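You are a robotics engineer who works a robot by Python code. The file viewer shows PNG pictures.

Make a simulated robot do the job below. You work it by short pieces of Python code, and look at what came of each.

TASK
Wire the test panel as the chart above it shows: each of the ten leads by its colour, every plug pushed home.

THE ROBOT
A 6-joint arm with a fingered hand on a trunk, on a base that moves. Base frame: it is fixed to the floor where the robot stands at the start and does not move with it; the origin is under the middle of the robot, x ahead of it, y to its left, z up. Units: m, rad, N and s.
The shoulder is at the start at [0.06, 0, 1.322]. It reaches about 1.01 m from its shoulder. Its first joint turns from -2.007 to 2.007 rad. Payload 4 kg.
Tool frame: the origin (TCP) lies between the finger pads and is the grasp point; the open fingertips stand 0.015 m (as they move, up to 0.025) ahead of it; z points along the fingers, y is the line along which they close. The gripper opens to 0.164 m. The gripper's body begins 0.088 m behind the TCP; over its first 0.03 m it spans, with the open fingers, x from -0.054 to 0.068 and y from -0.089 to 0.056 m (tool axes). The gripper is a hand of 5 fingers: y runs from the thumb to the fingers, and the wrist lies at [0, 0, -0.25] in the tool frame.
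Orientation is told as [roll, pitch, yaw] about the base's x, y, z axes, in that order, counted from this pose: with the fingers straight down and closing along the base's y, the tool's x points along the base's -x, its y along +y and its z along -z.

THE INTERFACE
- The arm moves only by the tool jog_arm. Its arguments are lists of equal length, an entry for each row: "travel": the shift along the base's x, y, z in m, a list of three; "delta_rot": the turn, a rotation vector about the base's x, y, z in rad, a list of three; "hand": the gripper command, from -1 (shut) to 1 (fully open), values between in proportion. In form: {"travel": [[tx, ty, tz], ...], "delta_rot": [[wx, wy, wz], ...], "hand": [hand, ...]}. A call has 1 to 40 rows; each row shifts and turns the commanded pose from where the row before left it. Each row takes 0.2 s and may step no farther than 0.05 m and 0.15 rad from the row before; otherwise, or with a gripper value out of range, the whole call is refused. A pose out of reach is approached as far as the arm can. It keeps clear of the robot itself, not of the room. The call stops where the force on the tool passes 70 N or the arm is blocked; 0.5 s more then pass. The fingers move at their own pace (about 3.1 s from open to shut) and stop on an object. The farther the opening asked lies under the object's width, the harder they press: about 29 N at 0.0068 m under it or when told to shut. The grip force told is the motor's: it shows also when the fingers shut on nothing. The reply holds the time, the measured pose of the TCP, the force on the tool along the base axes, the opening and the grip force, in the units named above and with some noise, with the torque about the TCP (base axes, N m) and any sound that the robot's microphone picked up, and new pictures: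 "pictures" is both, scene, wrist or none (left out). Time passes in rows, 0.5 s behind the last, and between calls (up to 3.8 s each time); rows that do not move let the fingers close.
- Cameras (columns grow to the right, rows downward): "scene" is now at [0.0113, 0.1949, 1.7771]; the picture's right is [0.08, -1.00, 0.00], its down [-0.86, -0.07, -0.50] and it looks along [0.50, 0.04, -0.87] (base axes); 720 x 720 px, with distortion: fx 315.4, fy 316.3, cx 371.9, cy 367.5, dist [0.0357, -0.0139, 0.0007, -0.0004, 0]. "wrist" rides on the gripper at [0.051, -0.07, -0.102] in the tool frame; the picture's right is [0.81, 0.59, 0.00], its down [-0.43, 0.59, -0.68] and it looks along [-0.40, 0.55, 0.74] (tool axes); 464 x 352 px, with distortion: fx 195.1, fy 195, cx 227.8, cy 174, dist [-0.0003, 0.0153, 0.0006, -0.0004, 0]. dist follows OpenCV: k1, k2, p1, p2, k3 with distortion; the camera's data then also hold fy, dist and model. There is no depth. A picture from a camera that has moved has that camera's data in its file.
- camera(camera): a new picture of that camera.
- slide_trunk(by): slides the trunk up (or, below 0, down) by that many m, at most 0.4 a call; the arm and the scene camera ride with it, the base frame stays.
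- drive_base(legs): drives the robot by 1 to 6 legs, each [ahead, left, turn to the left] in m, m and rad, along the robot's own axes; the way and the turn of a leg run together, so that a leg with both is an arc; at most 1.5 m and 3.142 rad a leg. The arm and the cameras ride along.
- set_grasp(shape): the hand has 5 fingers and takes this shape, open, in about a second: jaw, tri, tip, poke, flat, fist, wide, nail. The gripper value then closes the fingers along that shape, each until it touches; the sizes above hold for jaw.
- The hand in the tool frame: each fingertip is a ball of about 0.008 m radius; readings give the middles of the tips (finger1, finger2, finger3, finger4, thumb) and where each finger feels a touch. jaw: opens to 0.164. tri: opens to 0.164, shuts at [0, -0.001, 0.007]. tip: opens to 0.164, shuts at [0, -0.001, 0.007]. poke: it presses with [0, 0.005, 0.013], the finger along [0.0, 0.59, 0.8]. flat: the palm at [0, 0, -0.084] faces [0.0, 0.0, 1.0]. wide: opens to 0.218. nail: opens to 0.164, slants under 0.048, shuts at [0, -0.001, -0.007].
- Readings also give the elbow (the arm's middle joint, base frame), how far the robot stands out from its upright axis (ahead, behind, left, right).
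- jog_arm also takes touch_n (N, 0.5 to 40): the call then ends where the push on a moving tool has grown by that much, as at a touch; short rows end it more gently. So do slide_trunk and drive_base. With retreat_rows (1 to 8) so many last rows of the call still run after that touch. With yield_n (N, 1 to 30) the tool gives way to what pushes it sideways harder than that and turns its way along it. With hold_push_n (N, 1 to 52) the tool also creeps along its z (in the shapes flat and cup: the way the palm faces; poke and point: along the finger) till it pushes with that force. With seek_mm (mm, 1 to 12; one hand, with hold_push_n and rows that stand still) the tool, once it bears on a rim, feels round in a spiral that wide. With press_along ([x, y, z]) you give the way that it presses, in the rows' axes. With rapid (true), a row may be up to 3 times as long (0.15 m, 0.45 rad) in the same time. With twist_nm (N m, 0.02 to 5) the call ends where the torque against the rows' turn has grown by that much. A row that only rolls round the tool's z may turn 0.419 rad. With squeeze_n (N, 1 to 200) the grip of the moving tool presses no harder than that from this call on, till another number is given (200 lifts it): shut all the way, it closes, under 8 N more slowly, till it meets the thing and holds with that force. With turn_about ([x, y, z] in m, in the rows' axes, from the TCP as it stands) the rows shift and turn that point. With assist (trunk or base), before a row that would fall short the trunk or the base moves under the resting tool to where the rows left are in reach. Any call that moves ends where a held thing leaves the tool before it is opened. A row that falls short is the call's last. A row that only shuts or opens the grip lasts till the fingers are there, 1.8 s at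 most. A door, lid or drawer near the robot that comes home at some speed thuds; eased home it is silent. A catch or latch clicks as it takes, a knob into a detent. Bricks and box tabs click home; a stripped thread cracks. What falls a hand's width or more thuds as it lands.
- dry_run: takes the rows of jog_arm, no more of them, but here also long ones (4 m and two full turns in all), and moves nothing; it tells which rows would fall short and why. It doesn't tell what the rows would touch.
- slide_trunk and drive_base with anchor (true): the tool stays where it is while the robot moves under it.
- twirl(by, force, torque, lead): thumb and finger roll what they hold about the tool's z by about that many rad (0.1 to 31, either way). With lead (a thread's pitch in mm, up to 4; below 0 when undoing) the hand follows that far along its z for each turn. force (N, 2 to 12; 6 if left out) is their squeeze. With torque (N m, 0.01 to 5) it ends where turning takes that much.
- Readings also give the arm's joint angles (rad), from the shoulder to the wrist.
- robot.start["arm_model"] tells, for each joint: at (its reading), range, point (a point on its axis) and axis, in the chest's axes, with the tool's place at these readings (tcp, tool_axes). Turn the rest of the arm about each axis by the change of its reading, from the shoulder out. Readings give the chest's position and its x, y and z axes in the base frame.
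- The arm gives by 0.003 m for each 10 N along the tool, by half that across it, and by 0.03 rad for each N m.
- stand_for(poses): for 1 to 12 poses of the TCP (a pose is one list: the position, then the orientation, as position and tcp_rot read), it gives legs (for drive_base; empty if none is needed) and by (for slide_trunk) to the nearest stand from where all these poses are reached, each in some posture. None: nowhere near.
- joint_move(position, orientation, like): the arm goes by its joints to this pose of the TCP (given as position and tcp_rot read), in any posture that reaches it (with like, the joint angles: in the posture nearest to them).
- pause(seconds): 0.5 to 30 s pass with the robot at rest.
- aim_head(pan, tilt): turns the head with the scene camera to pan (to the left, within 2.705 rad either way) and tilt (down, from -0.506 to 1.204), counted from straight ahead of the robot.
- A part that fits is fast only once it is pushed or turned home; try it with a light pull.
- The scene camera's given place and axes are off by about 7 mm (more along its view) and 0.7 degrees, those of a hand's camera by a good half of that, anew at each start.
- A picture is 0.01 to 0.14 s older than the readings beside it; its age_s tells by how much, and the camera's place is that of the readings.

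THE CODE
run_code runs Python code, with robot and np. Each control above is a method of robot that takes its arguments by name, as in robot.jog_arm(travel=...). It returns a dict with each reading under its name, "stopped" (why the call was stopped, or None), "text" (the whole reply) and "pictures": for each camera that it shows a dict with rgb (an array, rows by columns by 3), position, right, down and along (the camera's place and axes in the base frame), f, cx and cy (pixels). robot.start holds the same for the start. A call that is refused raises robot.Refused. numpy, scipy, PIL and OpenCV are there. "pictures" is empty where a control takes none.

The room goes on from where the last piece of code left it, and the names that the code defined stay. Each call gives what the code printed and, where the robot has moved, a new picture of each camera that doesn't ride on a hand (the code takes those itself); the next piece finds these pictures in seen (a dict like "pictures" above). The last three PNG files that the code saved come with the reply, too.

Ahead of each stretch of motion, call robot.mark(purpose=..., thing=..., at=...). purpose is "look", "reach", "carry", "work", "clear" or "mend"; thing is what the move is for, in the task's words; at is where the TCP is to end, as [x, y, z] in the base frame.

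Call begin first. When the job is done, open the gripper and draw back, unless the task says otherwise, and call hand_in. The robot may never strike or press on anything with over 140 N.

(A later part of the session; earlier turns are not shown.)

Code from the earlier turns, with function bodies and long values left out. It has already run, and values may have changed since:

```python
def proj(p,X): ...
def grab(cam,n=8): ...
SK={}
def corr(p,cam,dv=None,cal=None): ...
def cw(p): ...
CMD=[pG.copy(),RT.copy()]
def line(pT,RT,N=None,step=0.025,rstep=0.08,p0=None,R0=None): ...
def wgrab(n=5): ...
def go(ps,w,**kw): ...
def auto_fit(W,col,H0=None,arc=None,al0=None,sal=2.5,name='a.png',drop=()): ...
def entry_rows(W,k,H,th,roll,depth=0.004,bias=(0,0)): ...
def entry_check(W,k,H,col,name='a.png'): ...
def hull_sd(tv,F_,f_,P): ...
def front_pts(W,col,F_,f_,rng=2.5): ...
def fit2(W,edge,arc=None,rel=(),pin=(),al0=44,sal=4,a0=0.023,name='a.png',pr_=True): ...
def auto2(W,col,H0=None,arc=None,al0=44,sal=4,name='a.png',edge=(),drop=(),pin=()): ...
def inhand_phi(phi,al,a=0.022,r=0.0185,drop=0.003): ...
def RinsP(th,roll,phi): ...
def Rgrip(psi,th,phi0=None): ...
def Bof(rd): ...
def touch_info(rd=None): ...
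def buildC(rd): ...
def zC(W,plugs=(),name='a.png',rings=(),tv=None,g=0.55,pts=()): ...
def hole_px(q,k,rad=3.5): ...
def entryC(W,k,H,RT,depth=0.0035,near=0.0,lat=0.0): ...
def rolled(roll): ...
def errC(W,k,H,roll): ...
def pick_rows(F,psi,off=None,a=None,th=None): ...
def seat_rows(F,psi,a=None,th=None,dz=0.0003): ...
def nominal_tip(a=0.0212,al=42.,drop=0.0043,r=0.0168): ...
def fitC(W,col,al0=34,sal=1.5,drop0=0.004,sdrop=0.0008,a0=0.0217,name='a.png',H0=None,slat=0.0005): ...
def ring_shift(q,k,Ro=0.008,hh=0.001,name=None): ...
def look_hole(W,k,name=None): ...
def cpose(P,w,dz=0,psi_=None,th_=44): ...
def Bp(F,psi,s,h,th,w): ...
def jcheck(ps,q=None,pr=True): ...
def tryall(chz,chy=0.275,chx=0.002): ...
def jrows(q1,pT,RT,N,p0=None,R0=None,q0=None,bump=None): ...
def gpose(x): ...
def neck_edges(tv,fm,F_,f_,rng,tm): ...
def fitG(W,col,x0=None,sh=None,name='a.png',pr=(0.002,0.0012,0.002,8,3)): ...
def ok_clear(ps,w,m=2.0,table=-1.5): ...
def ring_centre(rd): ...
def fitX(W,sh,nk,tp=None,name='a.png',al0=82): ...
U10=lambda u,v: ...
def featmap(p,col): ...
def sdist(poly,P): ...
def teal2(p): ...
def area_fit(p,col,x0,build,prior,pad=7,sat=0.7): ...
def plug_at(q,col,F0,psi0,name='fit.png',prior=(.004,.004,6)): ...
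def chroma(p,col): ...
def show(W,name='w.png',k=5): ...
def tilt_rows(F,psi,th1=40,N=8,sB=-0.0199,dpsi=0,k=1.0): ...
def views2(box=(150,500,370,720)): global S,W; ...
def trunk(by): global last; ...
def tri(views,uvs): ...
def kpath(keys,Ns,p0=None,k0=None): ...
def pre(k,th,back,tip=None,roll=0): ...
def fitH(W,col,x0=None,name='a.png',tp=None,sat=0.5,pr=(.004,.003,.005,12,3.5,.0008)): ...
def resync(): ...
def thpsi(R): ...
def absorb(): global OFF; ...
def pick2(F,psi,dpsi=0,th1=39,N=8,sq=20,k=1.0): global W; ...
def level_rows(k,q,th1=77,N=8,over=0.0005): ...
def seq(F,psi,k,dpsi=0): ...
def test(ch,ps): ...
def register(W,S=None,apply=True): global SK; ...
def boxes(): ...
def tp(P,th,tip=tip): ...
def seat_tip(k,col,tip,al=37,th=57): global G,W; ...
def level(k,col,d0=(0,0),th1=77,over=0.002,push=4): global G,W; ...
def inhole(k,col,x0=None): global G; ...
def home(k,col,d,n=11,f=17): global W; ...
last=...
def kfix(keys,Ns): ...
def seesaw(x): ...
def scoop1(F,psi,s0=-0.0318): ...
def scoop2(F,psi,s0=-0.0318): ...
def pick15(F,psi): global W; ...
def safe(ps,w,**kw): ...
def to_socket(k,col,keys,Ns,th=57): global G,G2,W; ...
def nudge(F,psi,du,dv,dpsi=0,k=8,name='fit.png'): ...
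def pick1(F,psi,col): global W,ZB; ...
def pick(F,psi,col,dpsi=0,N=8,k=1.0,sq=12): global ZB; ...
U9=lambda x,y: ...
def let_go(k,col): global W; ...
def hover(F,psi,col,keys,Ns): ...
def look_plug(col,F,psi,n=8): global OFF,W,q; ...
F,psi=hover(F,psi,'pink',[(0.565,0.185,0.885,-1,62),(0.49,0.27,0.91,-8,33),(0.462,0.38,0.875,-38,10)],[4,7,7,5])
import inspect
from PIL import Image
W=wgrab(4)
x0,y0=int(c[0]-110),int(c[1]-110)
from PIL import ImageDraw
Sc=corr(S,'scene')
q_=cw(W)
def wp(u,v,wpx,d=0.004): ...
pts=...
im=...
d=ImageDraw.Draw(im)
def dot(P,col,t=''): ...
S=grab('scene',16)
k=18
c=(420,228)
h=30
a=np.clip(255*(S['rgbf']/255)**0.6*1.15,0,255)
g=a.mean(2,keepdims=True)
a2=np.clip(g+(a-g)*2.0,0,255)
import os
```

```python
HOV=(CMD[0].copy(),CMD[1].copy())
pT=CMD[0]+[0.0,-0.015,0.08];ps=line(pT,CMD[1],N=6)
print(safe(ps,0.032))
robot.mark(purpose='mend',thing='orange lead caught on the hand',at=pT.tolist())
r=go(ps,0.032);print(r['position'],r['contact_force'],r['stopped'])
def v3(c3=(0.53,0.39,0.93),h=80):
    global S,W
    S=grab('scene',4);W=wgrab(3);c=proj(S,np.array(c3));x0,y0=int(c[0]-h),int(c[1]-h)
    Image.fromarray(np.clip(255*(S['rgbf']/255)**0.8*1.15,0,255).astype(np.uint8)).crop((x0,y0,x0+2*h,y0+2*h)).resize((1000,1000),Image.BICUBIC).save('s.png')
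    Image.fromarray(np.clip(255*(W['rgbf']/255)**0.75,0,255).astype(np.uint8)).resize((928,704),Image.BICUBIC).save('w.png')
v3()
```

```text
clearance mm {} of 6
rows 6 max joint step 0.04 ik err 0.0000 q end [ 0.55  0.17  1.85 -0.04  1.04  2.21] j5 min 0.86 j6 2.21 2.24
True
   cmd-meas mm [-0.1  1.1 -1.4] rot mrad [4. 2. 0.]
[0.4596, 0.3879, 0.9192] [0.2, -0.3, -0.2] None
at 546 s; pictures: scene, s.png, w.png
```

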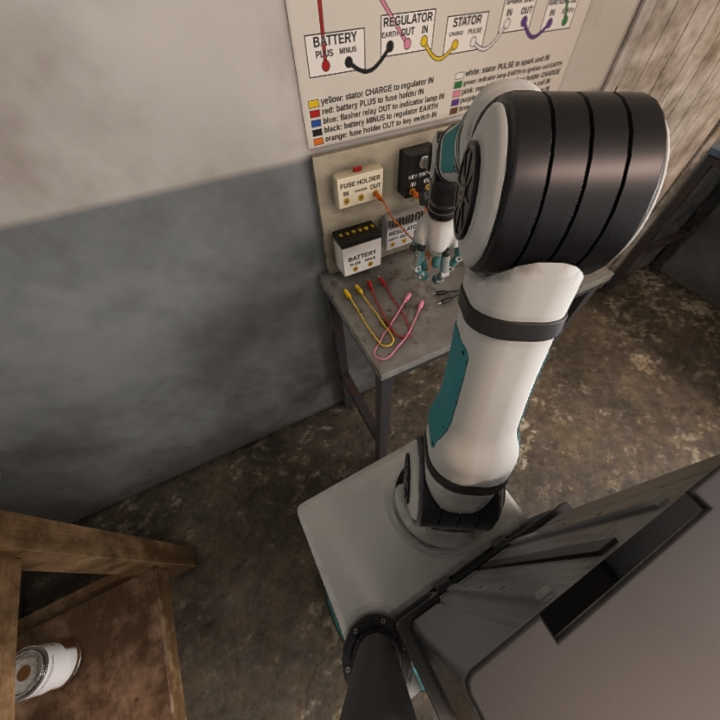

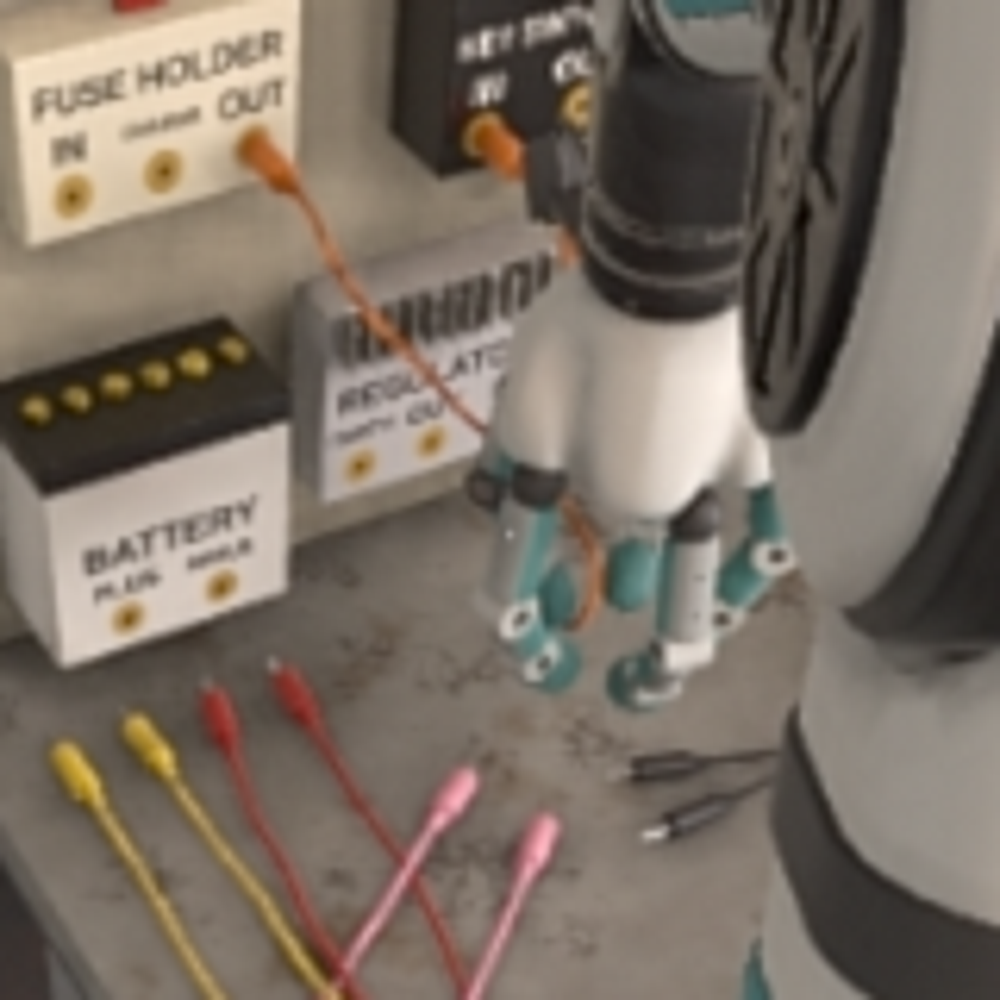

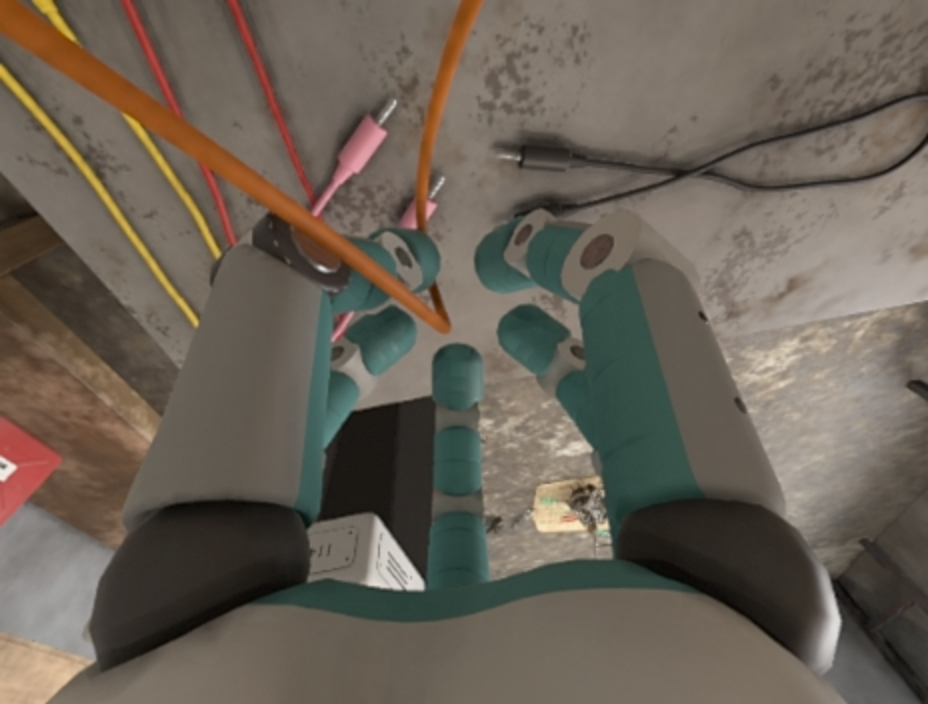

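```python
pT=np.array([0.422,0.412,0.915]);ps=line(pT,CMD[1],N=5)
print(safe(ps,0.06))
robot.mark(purpose='mend',thing='orange lead caught on the hand',at=pT.tolist())
r=go(ps,[0.04,0.05,0.06,0.06,0.06],squeeze_n=20);print(r['position'],r['contact_force'],r['stopped'])
v3()
```

```text
clearance mm {} of 5
rows 5 max joint step 0.04 ik err 0.0000 q end [ 0.55  0.06  1.99 -0.04  1.01  2.21] j5 min 1.01 j6 2.21 2.21
True
   cmd-meas mm [-2.2  2.5 -2.6] rot mrad [ 8. 14.  5.]
[0.4242, 0.4095, 0.9176] [6.1, -2.8, 4.0] None
at 548 s; pictures: scene, s.png, w.png
```

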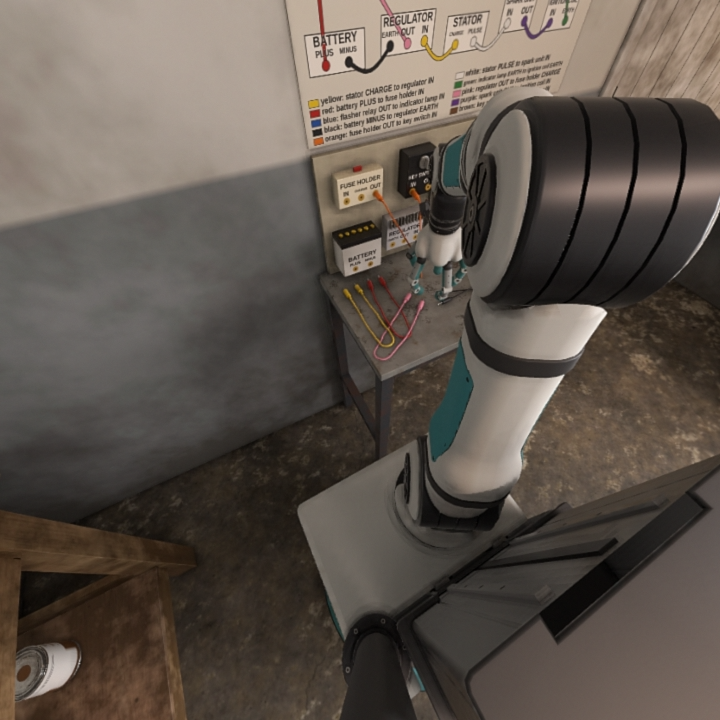

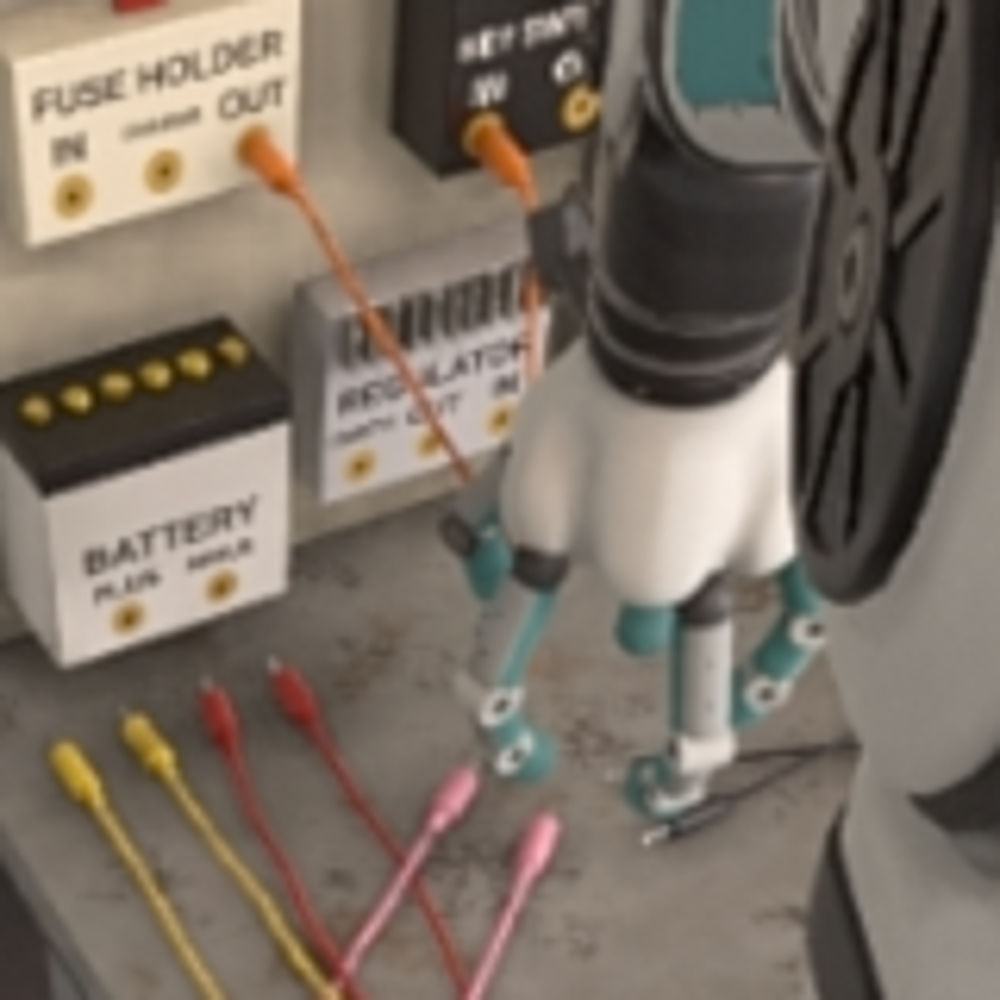

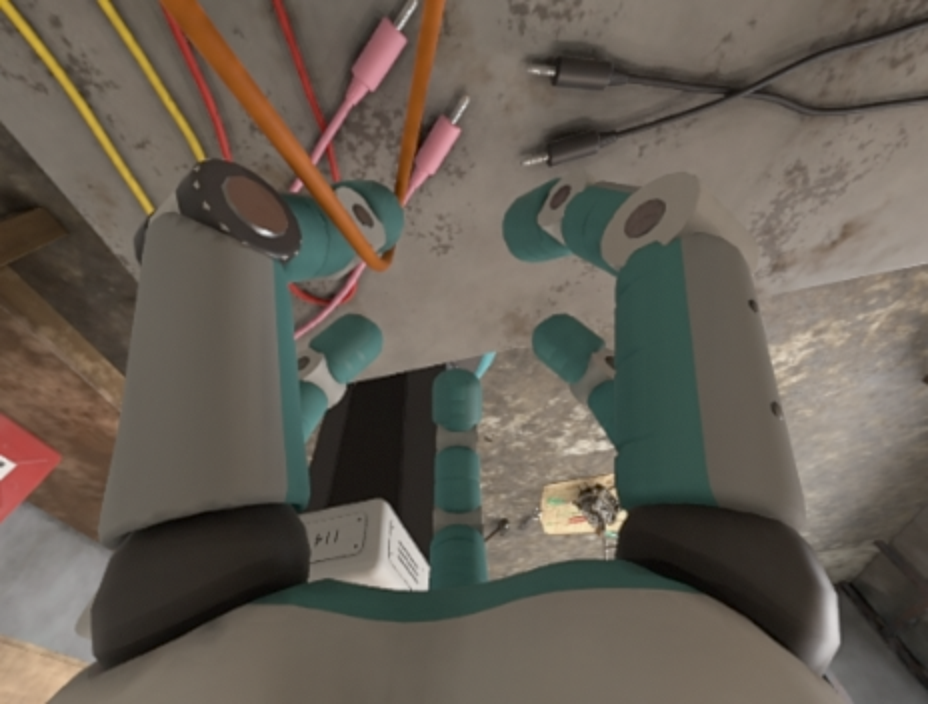

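```python
ps=[(CMD[0]+np.array(d),CMD[1]) for d in([0.012,0,0.002],[0.024,0.002,0.008],[0.033,0.004,0.02],[0.038,0.006,0.036],[0.04,0.007,0.052],[0.04,0.007,0.06])]
print(safe(ps,0.11))
robot.mark(purpose='mend',thing='orange lead caught on the hand',at=ps[-1][0].tolist())
r=go(ps,[0.06,0.07,0.085,0.10,0.11,0.11],touch_n=4);print(r['position'],r['contact_force'],r['stopped'],r['width'],r.get('heard'))
v3()
```

```text
clearance mm {} of 6
rows 6 max joint step 0.04 ik err 0.0000 q end [ 0.49  0.09  1.8  -0.04  1.17  2.26] j5 min 1.02 j6 2.23 2.27
True
   cmd-meas mm [ 1.1 -0.1 -1.6] rot mrad [ 3.  2. -1.]
[0.4609, 0.4191, 0.9766] [-0.3, -0.3, 0.1] None 0.1095 None
at 551 s; pictures: scene, s.png, w.png
```

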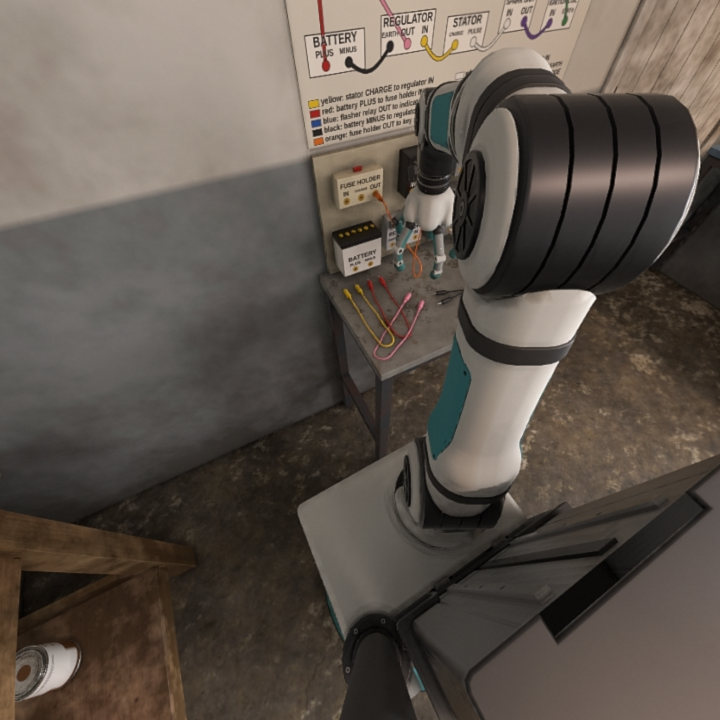

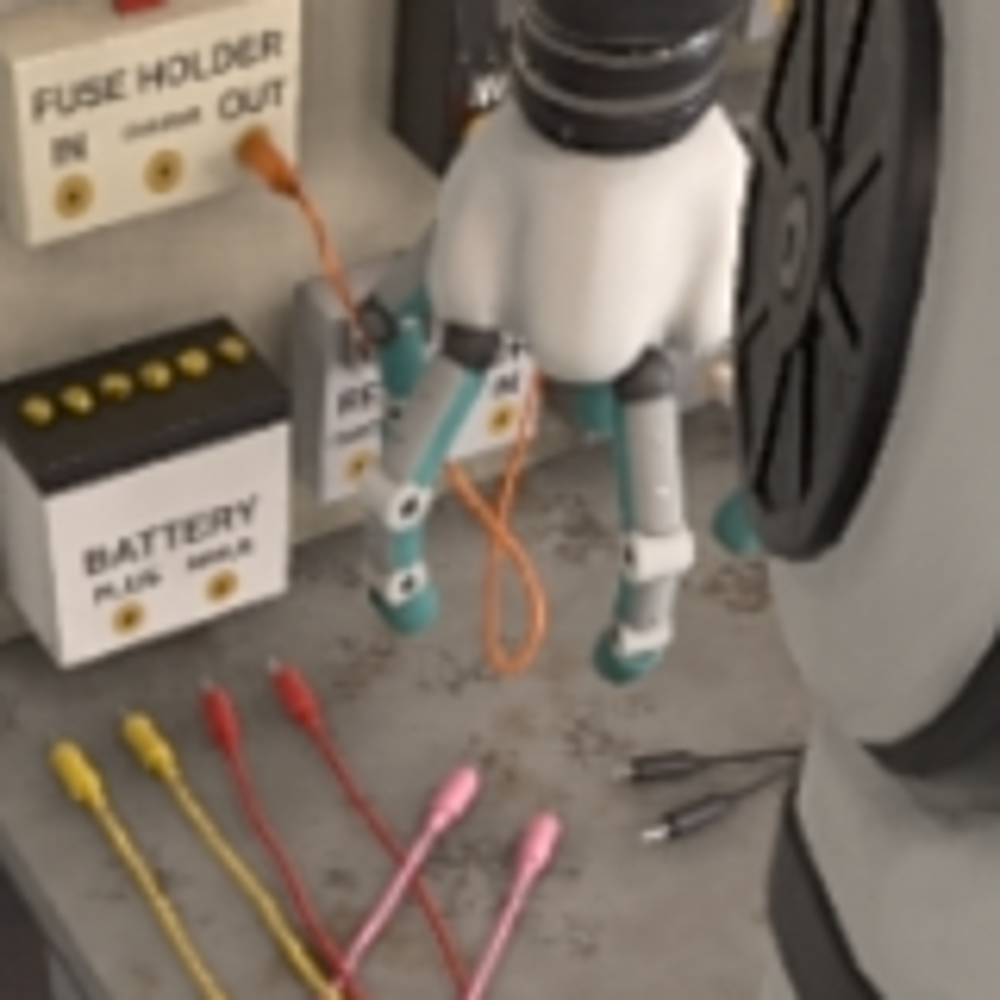

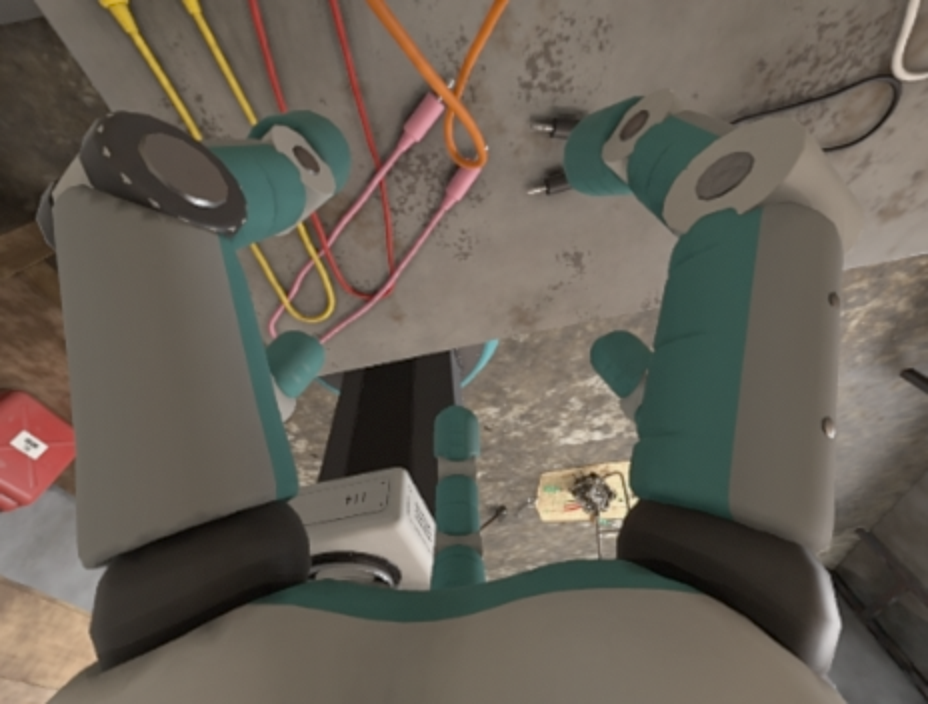

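```python
Sc=corr(S,'scene');qw=cw(W);c=proj(S,np.array((0.53,0.39,0.93)));x0,y0=int(c[0]-80),int(c[1]-80)
def sp(u,v): return np.array([x0+u/6.25-0.5,y0+v/6.25-0.5])
def wp2(u,v): return np.array([u/2-0.5,v/2-0.5])
for a,b in(((512,670),(470,165)),((498,528),(452,100))):
    try: print(tri([(Sc,sp(*a)),(qw,wp2(*b))]))
    except Exception as e: print(e)
```

```text
tri() missing 1 required positional argument: 'uvs'
tri() missing 1 required positional argument: 'uvs'
at 551 s; pictures: none, as the robot has not moved
```

```python
for a,b in(((512,670),(470,165)),((498,528),(452,100))):
    P=tri([Sc,qw],[sp(*a),wp2(*b)]);print(P,proj(Sc,P)-sp(*a),proj(qw,P)-wp2(*b))
print(Sc['position'],qw['position'])
print(F,psi)
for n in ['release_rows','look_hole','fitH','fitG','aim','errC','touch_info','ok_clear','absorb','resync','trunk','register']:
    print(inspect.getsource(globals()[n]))
```

```text
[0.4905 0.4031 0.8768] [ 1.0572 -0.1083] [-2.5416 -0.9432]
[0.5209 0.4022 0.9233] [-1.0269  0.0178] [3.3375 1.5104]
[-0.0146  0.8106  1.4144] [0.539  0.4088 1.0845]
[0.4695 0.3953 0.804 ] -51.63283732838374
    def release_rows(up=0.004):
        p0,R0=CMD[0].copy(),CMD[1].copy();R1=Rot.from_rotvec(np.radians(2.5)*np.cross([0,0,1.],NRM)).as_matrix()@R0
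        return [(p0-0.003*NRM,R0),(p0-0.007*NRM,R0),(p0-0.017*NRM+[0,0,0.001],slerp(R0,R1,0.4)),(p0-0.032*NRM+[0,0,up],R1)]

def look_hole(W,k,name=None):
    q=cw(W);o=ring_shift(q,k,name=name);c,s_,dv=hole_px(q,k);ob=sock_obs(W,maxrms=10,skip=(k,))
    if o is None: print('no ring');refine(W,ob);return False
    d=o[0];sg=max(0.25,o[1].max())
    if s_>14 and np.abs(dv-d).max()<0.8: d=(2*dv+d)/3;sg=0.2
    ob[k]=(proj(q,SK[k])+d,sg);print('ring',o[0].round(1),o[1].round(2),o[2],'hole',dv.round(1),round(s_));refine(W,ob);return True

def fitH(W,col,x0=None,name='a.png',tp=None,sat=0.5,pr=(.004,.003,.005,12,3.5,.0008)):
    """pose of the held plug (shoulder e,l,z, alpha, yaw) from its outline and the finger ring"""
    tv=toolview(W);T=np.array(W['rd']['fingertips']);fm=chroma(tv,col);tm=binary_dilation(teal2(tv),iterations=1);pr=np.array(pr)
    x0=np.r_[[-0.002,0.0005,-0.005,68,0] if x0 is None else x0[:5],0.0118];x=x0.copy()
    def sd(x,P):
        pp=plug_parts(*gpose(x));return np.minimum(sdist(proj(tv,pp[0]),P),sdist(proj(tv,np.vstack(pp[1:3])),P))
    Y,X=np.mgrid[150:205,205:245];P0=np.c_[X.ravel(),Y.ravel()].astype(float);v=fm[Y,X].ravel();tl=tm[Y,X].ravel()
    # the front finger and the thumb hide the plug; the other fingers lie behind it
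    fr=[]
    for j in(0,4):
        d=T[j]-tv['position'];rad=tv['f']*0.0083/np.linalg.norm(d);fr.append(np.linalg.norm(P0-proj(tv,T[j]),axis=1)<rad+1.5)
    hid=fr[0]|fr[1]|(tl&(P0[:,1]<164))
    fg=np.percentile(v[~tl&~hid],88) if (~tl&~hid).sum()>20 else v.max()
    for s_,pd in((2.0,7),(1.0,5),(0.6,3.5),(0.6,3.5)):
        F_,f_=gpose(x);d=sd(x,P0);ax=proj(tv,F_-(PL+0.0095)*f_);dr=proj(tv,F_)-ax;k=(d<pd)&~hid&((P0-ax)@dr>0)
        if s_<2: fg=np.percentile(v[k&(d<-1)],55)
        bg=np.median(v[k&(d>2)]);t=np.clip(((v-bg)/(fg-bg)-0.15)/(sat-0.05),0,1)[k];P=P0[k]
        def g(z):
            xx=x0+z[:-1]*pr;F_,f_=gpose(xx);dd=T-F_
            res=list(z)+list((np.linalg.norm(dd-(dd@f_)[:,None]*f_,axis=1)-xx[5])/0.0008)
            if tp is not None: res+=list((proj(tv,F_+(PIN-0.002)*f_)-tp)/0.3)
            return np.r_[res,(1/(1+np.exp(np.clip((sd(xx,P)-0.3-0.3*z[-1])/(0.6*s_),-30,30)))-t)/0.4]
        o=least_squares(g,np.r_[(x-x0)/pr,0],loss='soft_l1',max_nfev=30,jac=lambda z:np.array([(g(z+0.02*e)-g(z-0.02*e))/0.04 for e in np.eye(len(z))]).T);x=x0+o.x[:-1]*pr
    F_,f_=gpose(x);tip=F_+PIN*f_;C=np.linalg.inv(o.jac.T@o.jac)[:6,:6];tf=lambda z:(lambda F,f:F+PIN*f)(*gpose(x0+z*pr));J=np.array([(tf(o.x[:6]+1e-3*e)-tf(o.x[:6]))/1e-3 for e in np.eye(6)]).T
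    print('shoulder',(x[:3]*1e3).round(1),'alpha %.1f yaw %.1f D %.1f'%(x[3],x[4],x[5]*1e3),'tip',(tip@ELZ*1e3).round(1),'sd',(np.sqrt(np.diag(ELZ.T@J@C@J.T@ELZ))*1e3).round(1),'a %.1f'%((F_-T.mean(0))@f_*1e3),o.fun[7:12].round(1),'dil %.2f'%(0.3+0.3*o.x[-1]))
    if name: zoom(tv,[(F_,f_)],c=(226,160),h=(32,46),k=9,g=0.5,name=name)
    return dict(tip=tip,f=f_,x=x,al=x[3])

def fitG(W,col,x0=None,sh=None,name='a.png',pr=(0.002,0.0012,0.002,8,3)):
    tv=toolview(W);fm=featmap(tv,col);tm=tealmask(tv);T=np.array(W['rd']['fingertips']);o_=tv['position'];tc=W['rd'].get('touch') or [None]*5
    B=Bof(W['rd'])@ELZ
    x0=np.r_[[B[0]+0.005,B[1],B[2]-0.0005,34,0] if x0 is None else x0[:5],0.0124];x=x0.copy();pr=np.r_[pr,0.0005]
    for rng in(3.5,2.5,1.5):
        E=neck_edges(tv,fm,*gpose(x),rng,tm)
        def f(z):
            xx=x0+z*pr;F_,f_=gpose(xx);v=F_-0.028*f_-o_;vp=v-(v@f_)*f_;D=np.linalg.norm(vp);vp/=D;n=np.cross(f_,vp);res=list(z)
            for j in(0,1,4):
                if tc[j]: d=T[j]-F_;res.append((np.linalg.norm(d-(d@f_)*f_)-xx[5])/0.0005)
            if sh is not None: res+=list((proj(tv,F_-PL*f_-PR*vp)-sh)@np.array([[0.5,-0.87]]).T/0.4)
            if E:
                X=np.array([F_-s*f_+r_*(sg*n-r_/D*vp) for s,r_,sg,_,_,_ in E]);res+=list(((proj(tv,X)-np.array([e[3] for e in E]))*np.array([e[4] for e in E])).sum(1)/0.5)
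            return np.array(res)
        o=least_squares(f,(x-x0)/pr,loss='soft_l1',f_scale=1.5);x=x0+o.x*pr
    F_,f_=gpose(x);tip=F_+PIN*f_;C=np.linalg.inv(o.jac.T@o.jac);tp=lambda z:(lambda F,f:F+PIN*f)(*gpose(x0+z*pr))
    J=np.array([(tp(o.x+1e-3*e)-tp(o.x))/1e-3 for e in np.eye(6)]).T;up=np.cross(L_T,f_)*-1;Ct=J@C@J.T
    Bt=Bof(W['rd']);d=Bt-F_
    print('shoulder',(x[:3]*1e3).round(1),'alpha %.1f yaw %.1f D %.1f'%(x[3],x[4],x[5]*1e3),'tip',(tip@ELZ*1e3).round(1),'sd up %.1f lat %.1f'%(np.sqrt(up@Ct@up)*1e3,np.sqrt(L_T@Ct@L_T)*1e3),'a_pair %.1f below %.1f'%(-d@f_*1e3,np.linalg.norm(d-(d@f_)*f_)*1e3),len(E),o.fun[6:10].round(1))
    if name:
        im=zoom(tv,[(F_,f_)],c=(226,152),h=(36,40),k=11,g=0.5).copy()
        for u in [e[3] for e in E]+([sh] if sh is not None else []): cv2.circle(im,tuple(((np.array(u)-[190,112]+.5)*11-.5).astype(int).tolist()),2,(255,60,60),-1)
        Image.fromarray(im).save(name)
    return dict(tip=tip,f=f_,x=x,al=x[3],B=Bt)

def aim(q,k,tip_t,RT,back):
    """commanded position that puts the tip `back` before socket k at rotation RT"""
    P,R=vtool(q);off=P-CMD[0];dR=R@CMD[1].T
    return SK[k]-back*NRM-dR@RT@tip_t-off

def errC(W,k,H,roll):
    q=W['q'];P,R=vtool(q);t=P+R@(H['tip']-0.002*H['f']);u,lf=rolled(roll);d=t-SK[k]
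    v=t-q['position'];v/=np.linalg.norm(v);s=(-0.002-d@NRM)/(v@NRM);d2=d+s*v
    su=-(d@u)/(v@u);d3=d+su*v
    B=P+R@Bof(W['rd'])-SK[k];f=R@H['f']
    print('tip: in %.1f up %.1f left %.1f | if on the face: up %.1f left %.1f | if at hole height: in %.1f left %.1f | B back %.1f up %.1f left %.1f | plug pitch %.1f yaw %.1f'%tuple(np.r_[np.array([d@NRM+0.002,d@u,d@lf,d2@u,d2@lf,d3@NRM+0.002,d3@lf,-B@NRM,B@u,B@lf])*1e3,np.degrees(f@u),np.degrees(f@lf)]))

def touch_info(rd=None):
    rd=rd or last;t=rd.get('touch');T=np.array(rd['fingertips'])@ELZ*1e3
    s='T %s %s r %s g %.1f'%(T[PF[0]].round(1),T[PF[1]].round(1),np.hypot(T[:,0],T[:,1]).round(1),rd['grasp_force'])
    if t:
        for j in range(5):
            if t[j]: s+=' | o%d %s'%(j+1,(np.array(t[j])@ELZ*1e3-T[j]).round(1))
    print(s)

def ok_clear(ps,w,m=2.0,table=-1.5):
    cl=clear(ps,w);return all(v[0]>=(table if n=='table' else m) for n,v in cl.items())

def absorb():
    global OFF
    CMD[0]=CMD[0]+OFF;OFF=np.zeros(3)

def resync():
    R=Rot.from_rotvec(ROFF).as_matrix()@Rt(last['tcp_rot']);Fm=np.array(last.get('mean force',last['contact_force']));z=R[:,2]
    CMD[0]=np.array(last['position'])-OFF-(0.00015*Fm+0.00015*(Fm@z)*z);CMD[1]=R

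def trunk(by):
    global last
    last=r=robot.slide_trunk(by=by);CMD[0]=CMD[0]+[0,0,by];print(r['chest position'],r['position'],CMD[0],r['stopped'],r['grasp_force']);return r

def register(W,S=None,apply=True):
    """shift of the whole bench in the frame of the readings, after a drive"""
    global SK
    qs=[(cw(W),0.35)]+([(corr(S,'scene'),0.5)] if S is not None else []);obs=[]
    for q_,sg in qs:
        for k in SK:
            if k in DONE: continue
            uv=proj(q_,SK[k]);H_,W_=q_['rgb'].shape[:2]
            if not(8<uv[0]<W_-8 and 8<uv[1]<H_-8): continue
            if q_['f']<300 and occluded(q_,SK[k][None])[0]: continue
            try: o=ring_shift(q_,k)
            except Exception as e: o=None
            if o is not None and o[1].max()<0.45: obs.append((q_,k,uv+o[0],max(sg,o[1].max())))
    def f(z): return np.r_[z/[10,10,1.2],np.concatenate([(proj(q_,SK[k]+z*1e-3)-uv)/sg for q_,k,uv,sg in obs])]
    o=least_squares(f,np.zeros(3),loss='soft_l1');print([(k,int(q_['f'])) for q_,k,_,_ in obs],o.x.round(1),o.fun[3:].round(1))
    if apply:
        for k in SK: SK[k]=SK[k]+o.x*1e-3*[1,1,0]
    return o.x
at 551 s; pictures: none, as the robot has not moved
```

```python
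ph,Rh=Bp(F,psi,-0.032,0.022,5,0.032)
ps=kfix([(0.425,0.42,0.935,-50,5),(0.413,0.415,0.872,-51,5),(0.432,0.409,0.845,psi,5),(*ph,psi,5)],[4,3,3,4])
print(np.array([p for p,R in ps]).round(3))
if safe(ps,0.036):
    robot.mark(purpose='reach',thing='pink plug',at=ph.tolist())
    r=go(ps,[0.09,0.07,0.05,0.04]+[0.032]*10,squeeze_n=20);T=np.array(r['fingertips']);print(r['position'],r['stopped'],r['contact_force'],np.hypot(T[:,0],T[:,1]).mean().round(4),T[:,2].mean().round(4))
    F0,psi0=F.copy(),psi
    F,psi=look_plug('pink',F,psi);v3()
```

```text
[[0.458 0.419 0.972]
 [0.448 0.42  0.965]
 [0.436 0.42  0.952]
 [0.425 0.42  0.935]
 [0.417 0.419 0.914]
 [0.413 0.417 0.891]
 [0.413 0.415 0.872]
 [0.417 0.413 0.859]
 [0.423 0.411 0.85 ]
 [0.432 0.409 0.845]
 [0.442 0.408 0.842]
 [0.451 0.407 0.84 ]
 [0.458 0.406 0.839]
 [0.461 0.406 0.839]]
clearance mm {} of 14
rows 14 max joint step 0.06 ik err 0.0000 q end [ 0.52  0.25  1.95 -0.05  0.86  2.3 ] j5 min 0.85 j6 2.24 2.3
   cmd-meas mm [ 0.5  0.2 -0.5] rot mrad [5. 2. 0.]
[0.4606, 0.4057, 0.8393] None [-0.8, -0.2, -0.1] 0.0237 0.0066
vis-cmd [-0.3 -0.5  0.6] OFF [-0.3 -0.5  0.6]
plug pink [0.4658 0.3973 0.804 ] -55.3 sd [0.0002 0.0002 0.461 ] (0.4, np.float64(0.86))
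at 554 s; pictures: scene, fit.png, s.png, w.png
```

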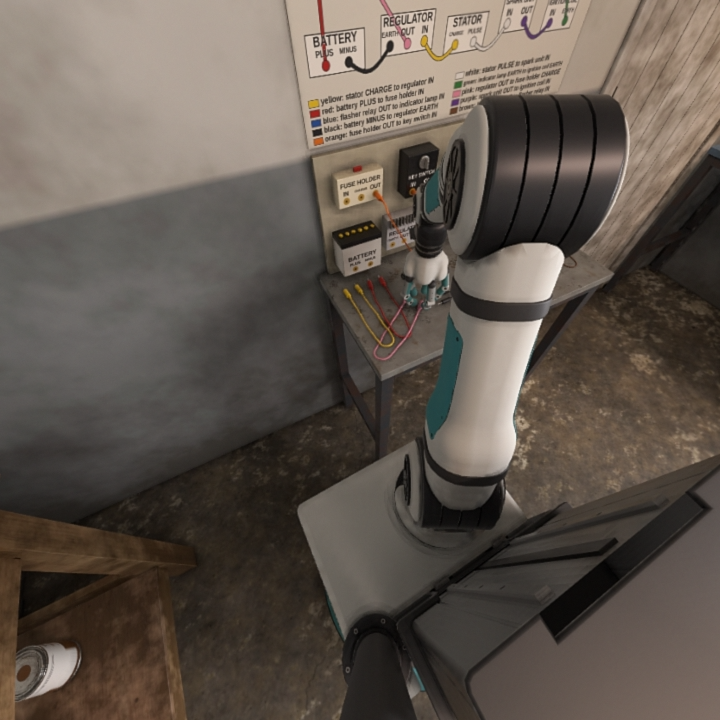

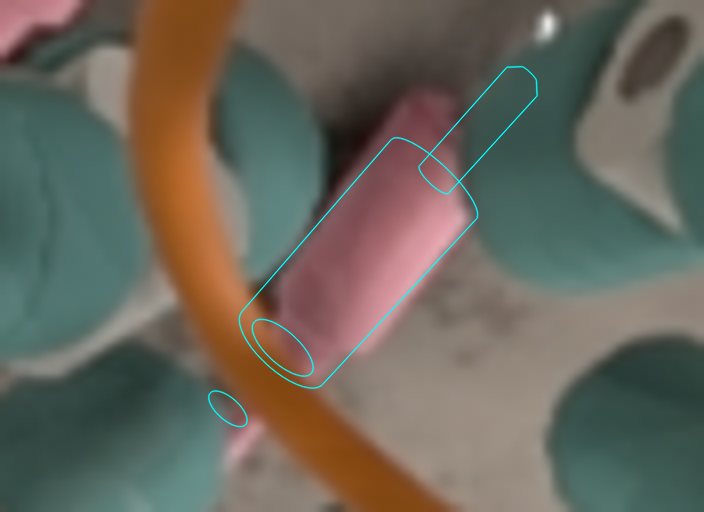

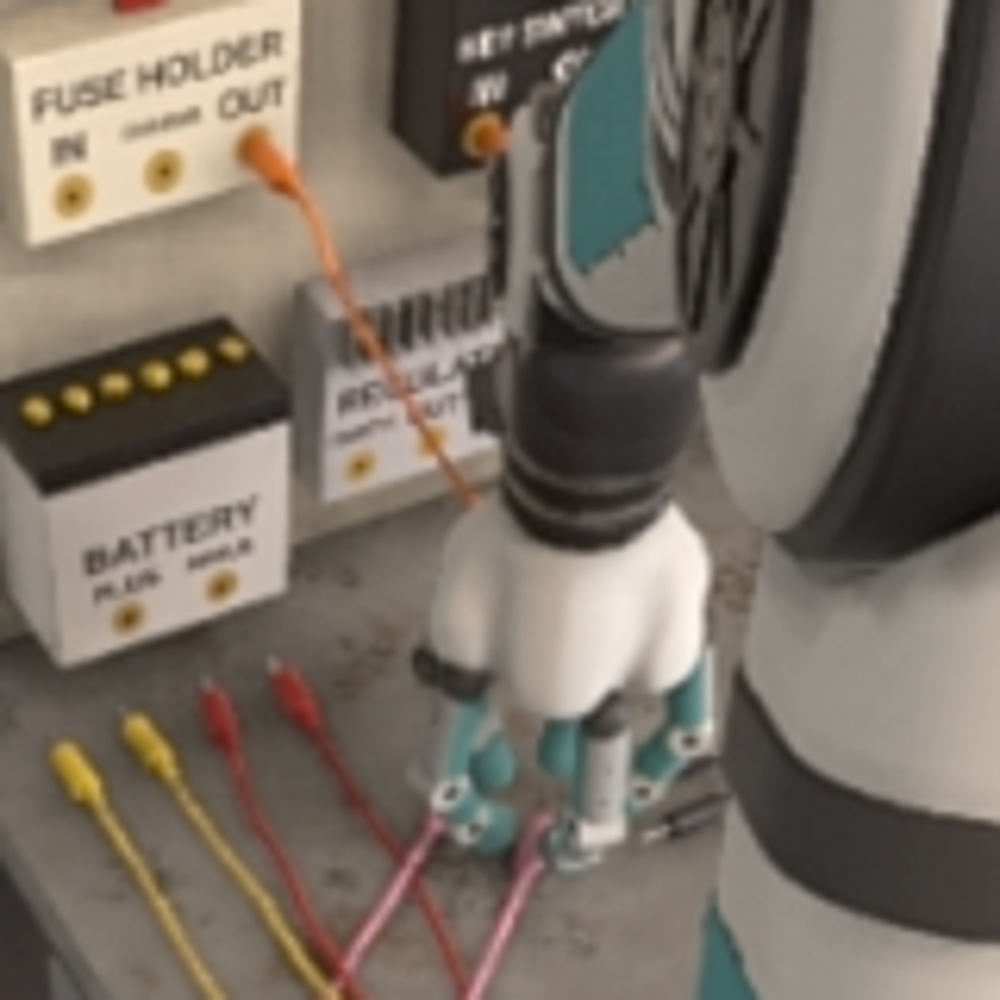

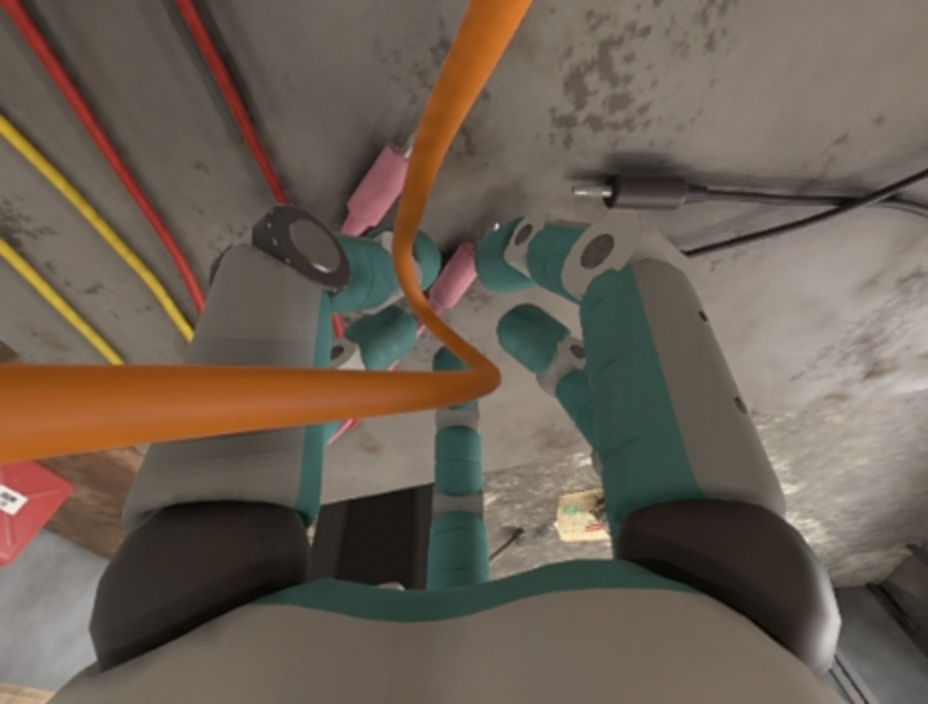

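```python
print(F0,psi0)
F,psi=nudge(F0,psi0,0,0)
```

```text
[0.4695 0.3953 0.804 ] -51.63283732838374
[0.4695 0.3953 0.804 ] [0. 0. 0.]
at 554 s; pictures: fit.png
```

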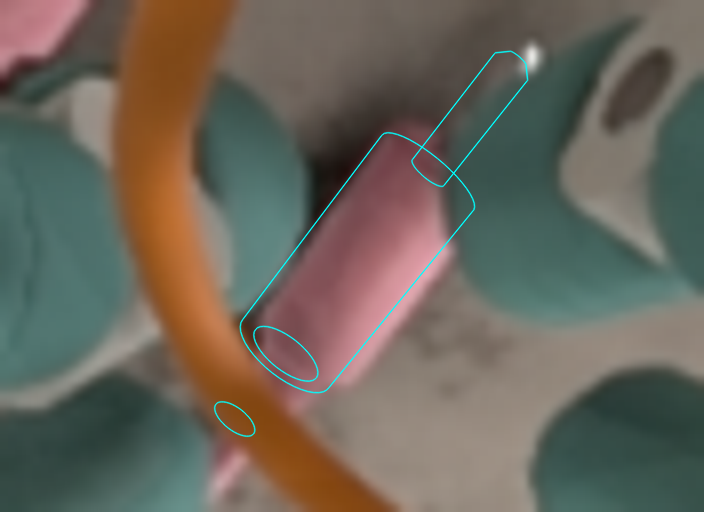

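```python
F,psi=nudge(F0,psi0,17,-8,dpsi=-0.5)
ps,ws=tilt_rows(F,psi,th1=39,N=12,dpsi=40,k=1.0)
pp=scoop1(F,psi)+scoop2(F,psi)[0]+ps
J=jcheck(pp)
```

```text
[0.4699 0.3935 0.804 ] [ 0.3 -1.8  0. ]
[[ 0.52  0.27  1.96 -0.05  0.83  2.3   0.    0.02]
 [ 0.52  0.28  1.96 -0.05  0.82  2.3   0.    0.01]
 [ 0.52  0.28  1.97 -0.05  0.81  2.31  0.    0.01]
 [ 0.52  0.28  1.97 -0.05  0.81  2.31  0.    0.01]
 [ 0.52  0.29  1.97 -0.05  0.8   2.31  0.    0.  ]
 [ 0.52  0.29  1.97 -0.05  0.8   2.31  0.    0.  ]
 [ 0.52  0.29  1.97 -0.05  0.8   2.31  0.    0.  ]
 [ 0.52  0.29  1.97 -0.06  0.79  2.31  0.    0.01]
 [ 0.52  0.28  1.98 -0.07  0.77  2.33  0.    0.02]
 [ 0.51  0.27  1.99 -0.09  0.74  2.34  0.    0.02]
 [ 0.51  0.25  2.02 -0.1   0.7   2.31  0.    0.04]
 [ 0.51  0.23  2.05 -0.11  0.65  2.28  0.    0.05]
 [ 0.51  0.21  2.09 -0.12  0.59  2.23  0.    0.06]
 [ 0.51  0.18  2.13 -0.12  0.52  2.17  0.    0.07]
 [ 0.52  0.16  2.18 -0.1   0.45  2.08  0.    0.09]
 [ 0.53  0.13  2.22 -0.04  0.37  1.95  0.    0.13]
 [ 0.54  0.11  2.26  0.08  0.3   1.76  0.    0.19]
 [ 0.57  0.1   2.3   0.3   0.24  1.47  0.    0.3 ]
 [ 0.59  0.09  2.33  0.65  0.2   1.05  0.    0.42]
 [ 0.62  0.09  2.36  1.02  0.21  0.61  0.    0.44]
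 [ 0.65  0.09  2.37  1.29  0.24  0.28  0.    0.33]
 [ 0.67  0.09  2.39  1.44  0.28  0.08  0.    0.2 ]]
at 554 s; pictures: fit.png
```

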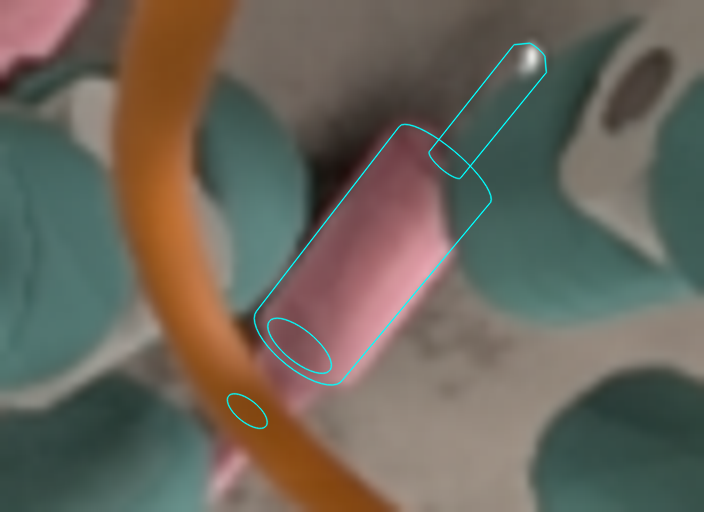

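```python
for k_ in(1.0,1.2,1.4):
    ps,ws=tilt_rows(F,psi,th1=39,N=12,dpsi=42,k=k_);J=jcheck(ps,pr=False);print(k_,J[:,-1].max(),J[-1].round(2))
ok=pick(F,psi,'pink',dpsi=42,N=12,k=1.3);print(ok)
v3()
```

```text
1.0 0.4212701829640414 [0.68 0.09 2.38 1.41 0.31 0.07 0.   0.18]
1.2 0.39027563616449734 [0.68 0.09 2.38 1.41 0.31 0.07 0.   0.15]
1.4 0.3813011243481814 [0.68 0.09 2.38 1.41 0.31 0.07 0.   0.15]
   cmd-meas mm [-1.3  0.7 -1.4] rot mrad [ 2. -0.  1.]
[0.4629, 0.4035, 0.818] [0.9, 0.0, 3.5] 3.3
T [-19.7 -13.7   6.1] [-19.8  14.    6.1] r [24.  24.3 24.  24.3 24. ] g 0.1 | o1 [-1.2  1.4  9.2] | o3 [-1.   5.1  9.4] | o4 [-1.8 -5.6  9. ]
   cmd-meas mm [-0.5 -1.1 -0.2] rot mrad [ 1.  4. -1.]
[0.4663, 0.3998, 0.8179] [1.0, -0.5, 0.0] 0.0284
T [-15.5 -11.7   4.7] [-14.8  12.1   4.5] r [18.1 15.8 19.4 19.1 18.3] g 4.2 | o1 [-5.7 -0.8  3.7] | o3 [3.2 6.1 0.7] | o4 [ 2.1 -6.7  0.7]
clearance mm {'table': (np.float64(0.5), 11)} of 12
rows 12 max joint step 0.38 ik err 0.0000 q end [0.68 0.1  2.38 1.42 0.31 0.06] j5 min 0.31 j6 0.06 2.3
   cmd-meas mm [ 0.9 -1.4  0.3] rot mrad [ 1. -2.  3.]
[0.4635, 0.4094, 0.8228] [0.7, -0.3, 0.5] 0.0214
T [-11.9 -10.4   4.9] [-10.7  11.5   5.7] r [15.8 10.8 15.8 15.7 11.9] g 7.2 | o1 [-1.8  0.   7.3] | o2 [-3.7  4.1  2.2] | o3 [ 2.2  4.8 -0.6] | o4 [ 1.  -5.1 -1.4] | o5 [-3.7 -2.8  2.9]
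   cmd-meas mm [ 0.6 -1.4  0.4] rot mrad [ 1. -2.  3.]
[0.4638, 0.4094, 0.823] [0.1, 0.3, -0.6] 0.0188
T [-10.3 -10.1   4.8] [-10.   10.7   4.7] r [15.1  9.5 14.4 14.6 10.9] g 8.6 | o1 [-1.   0.3  8.4] | o2 [-2.4  3.7  3.3] | o3 [ 1.   4.8 -0.4] | o4 [ 0.8 -4.1 -0.4] | o5 [-2.6 -2.9  3.5]
True
at 561 s; pictures: scene, s.png, w.png
```

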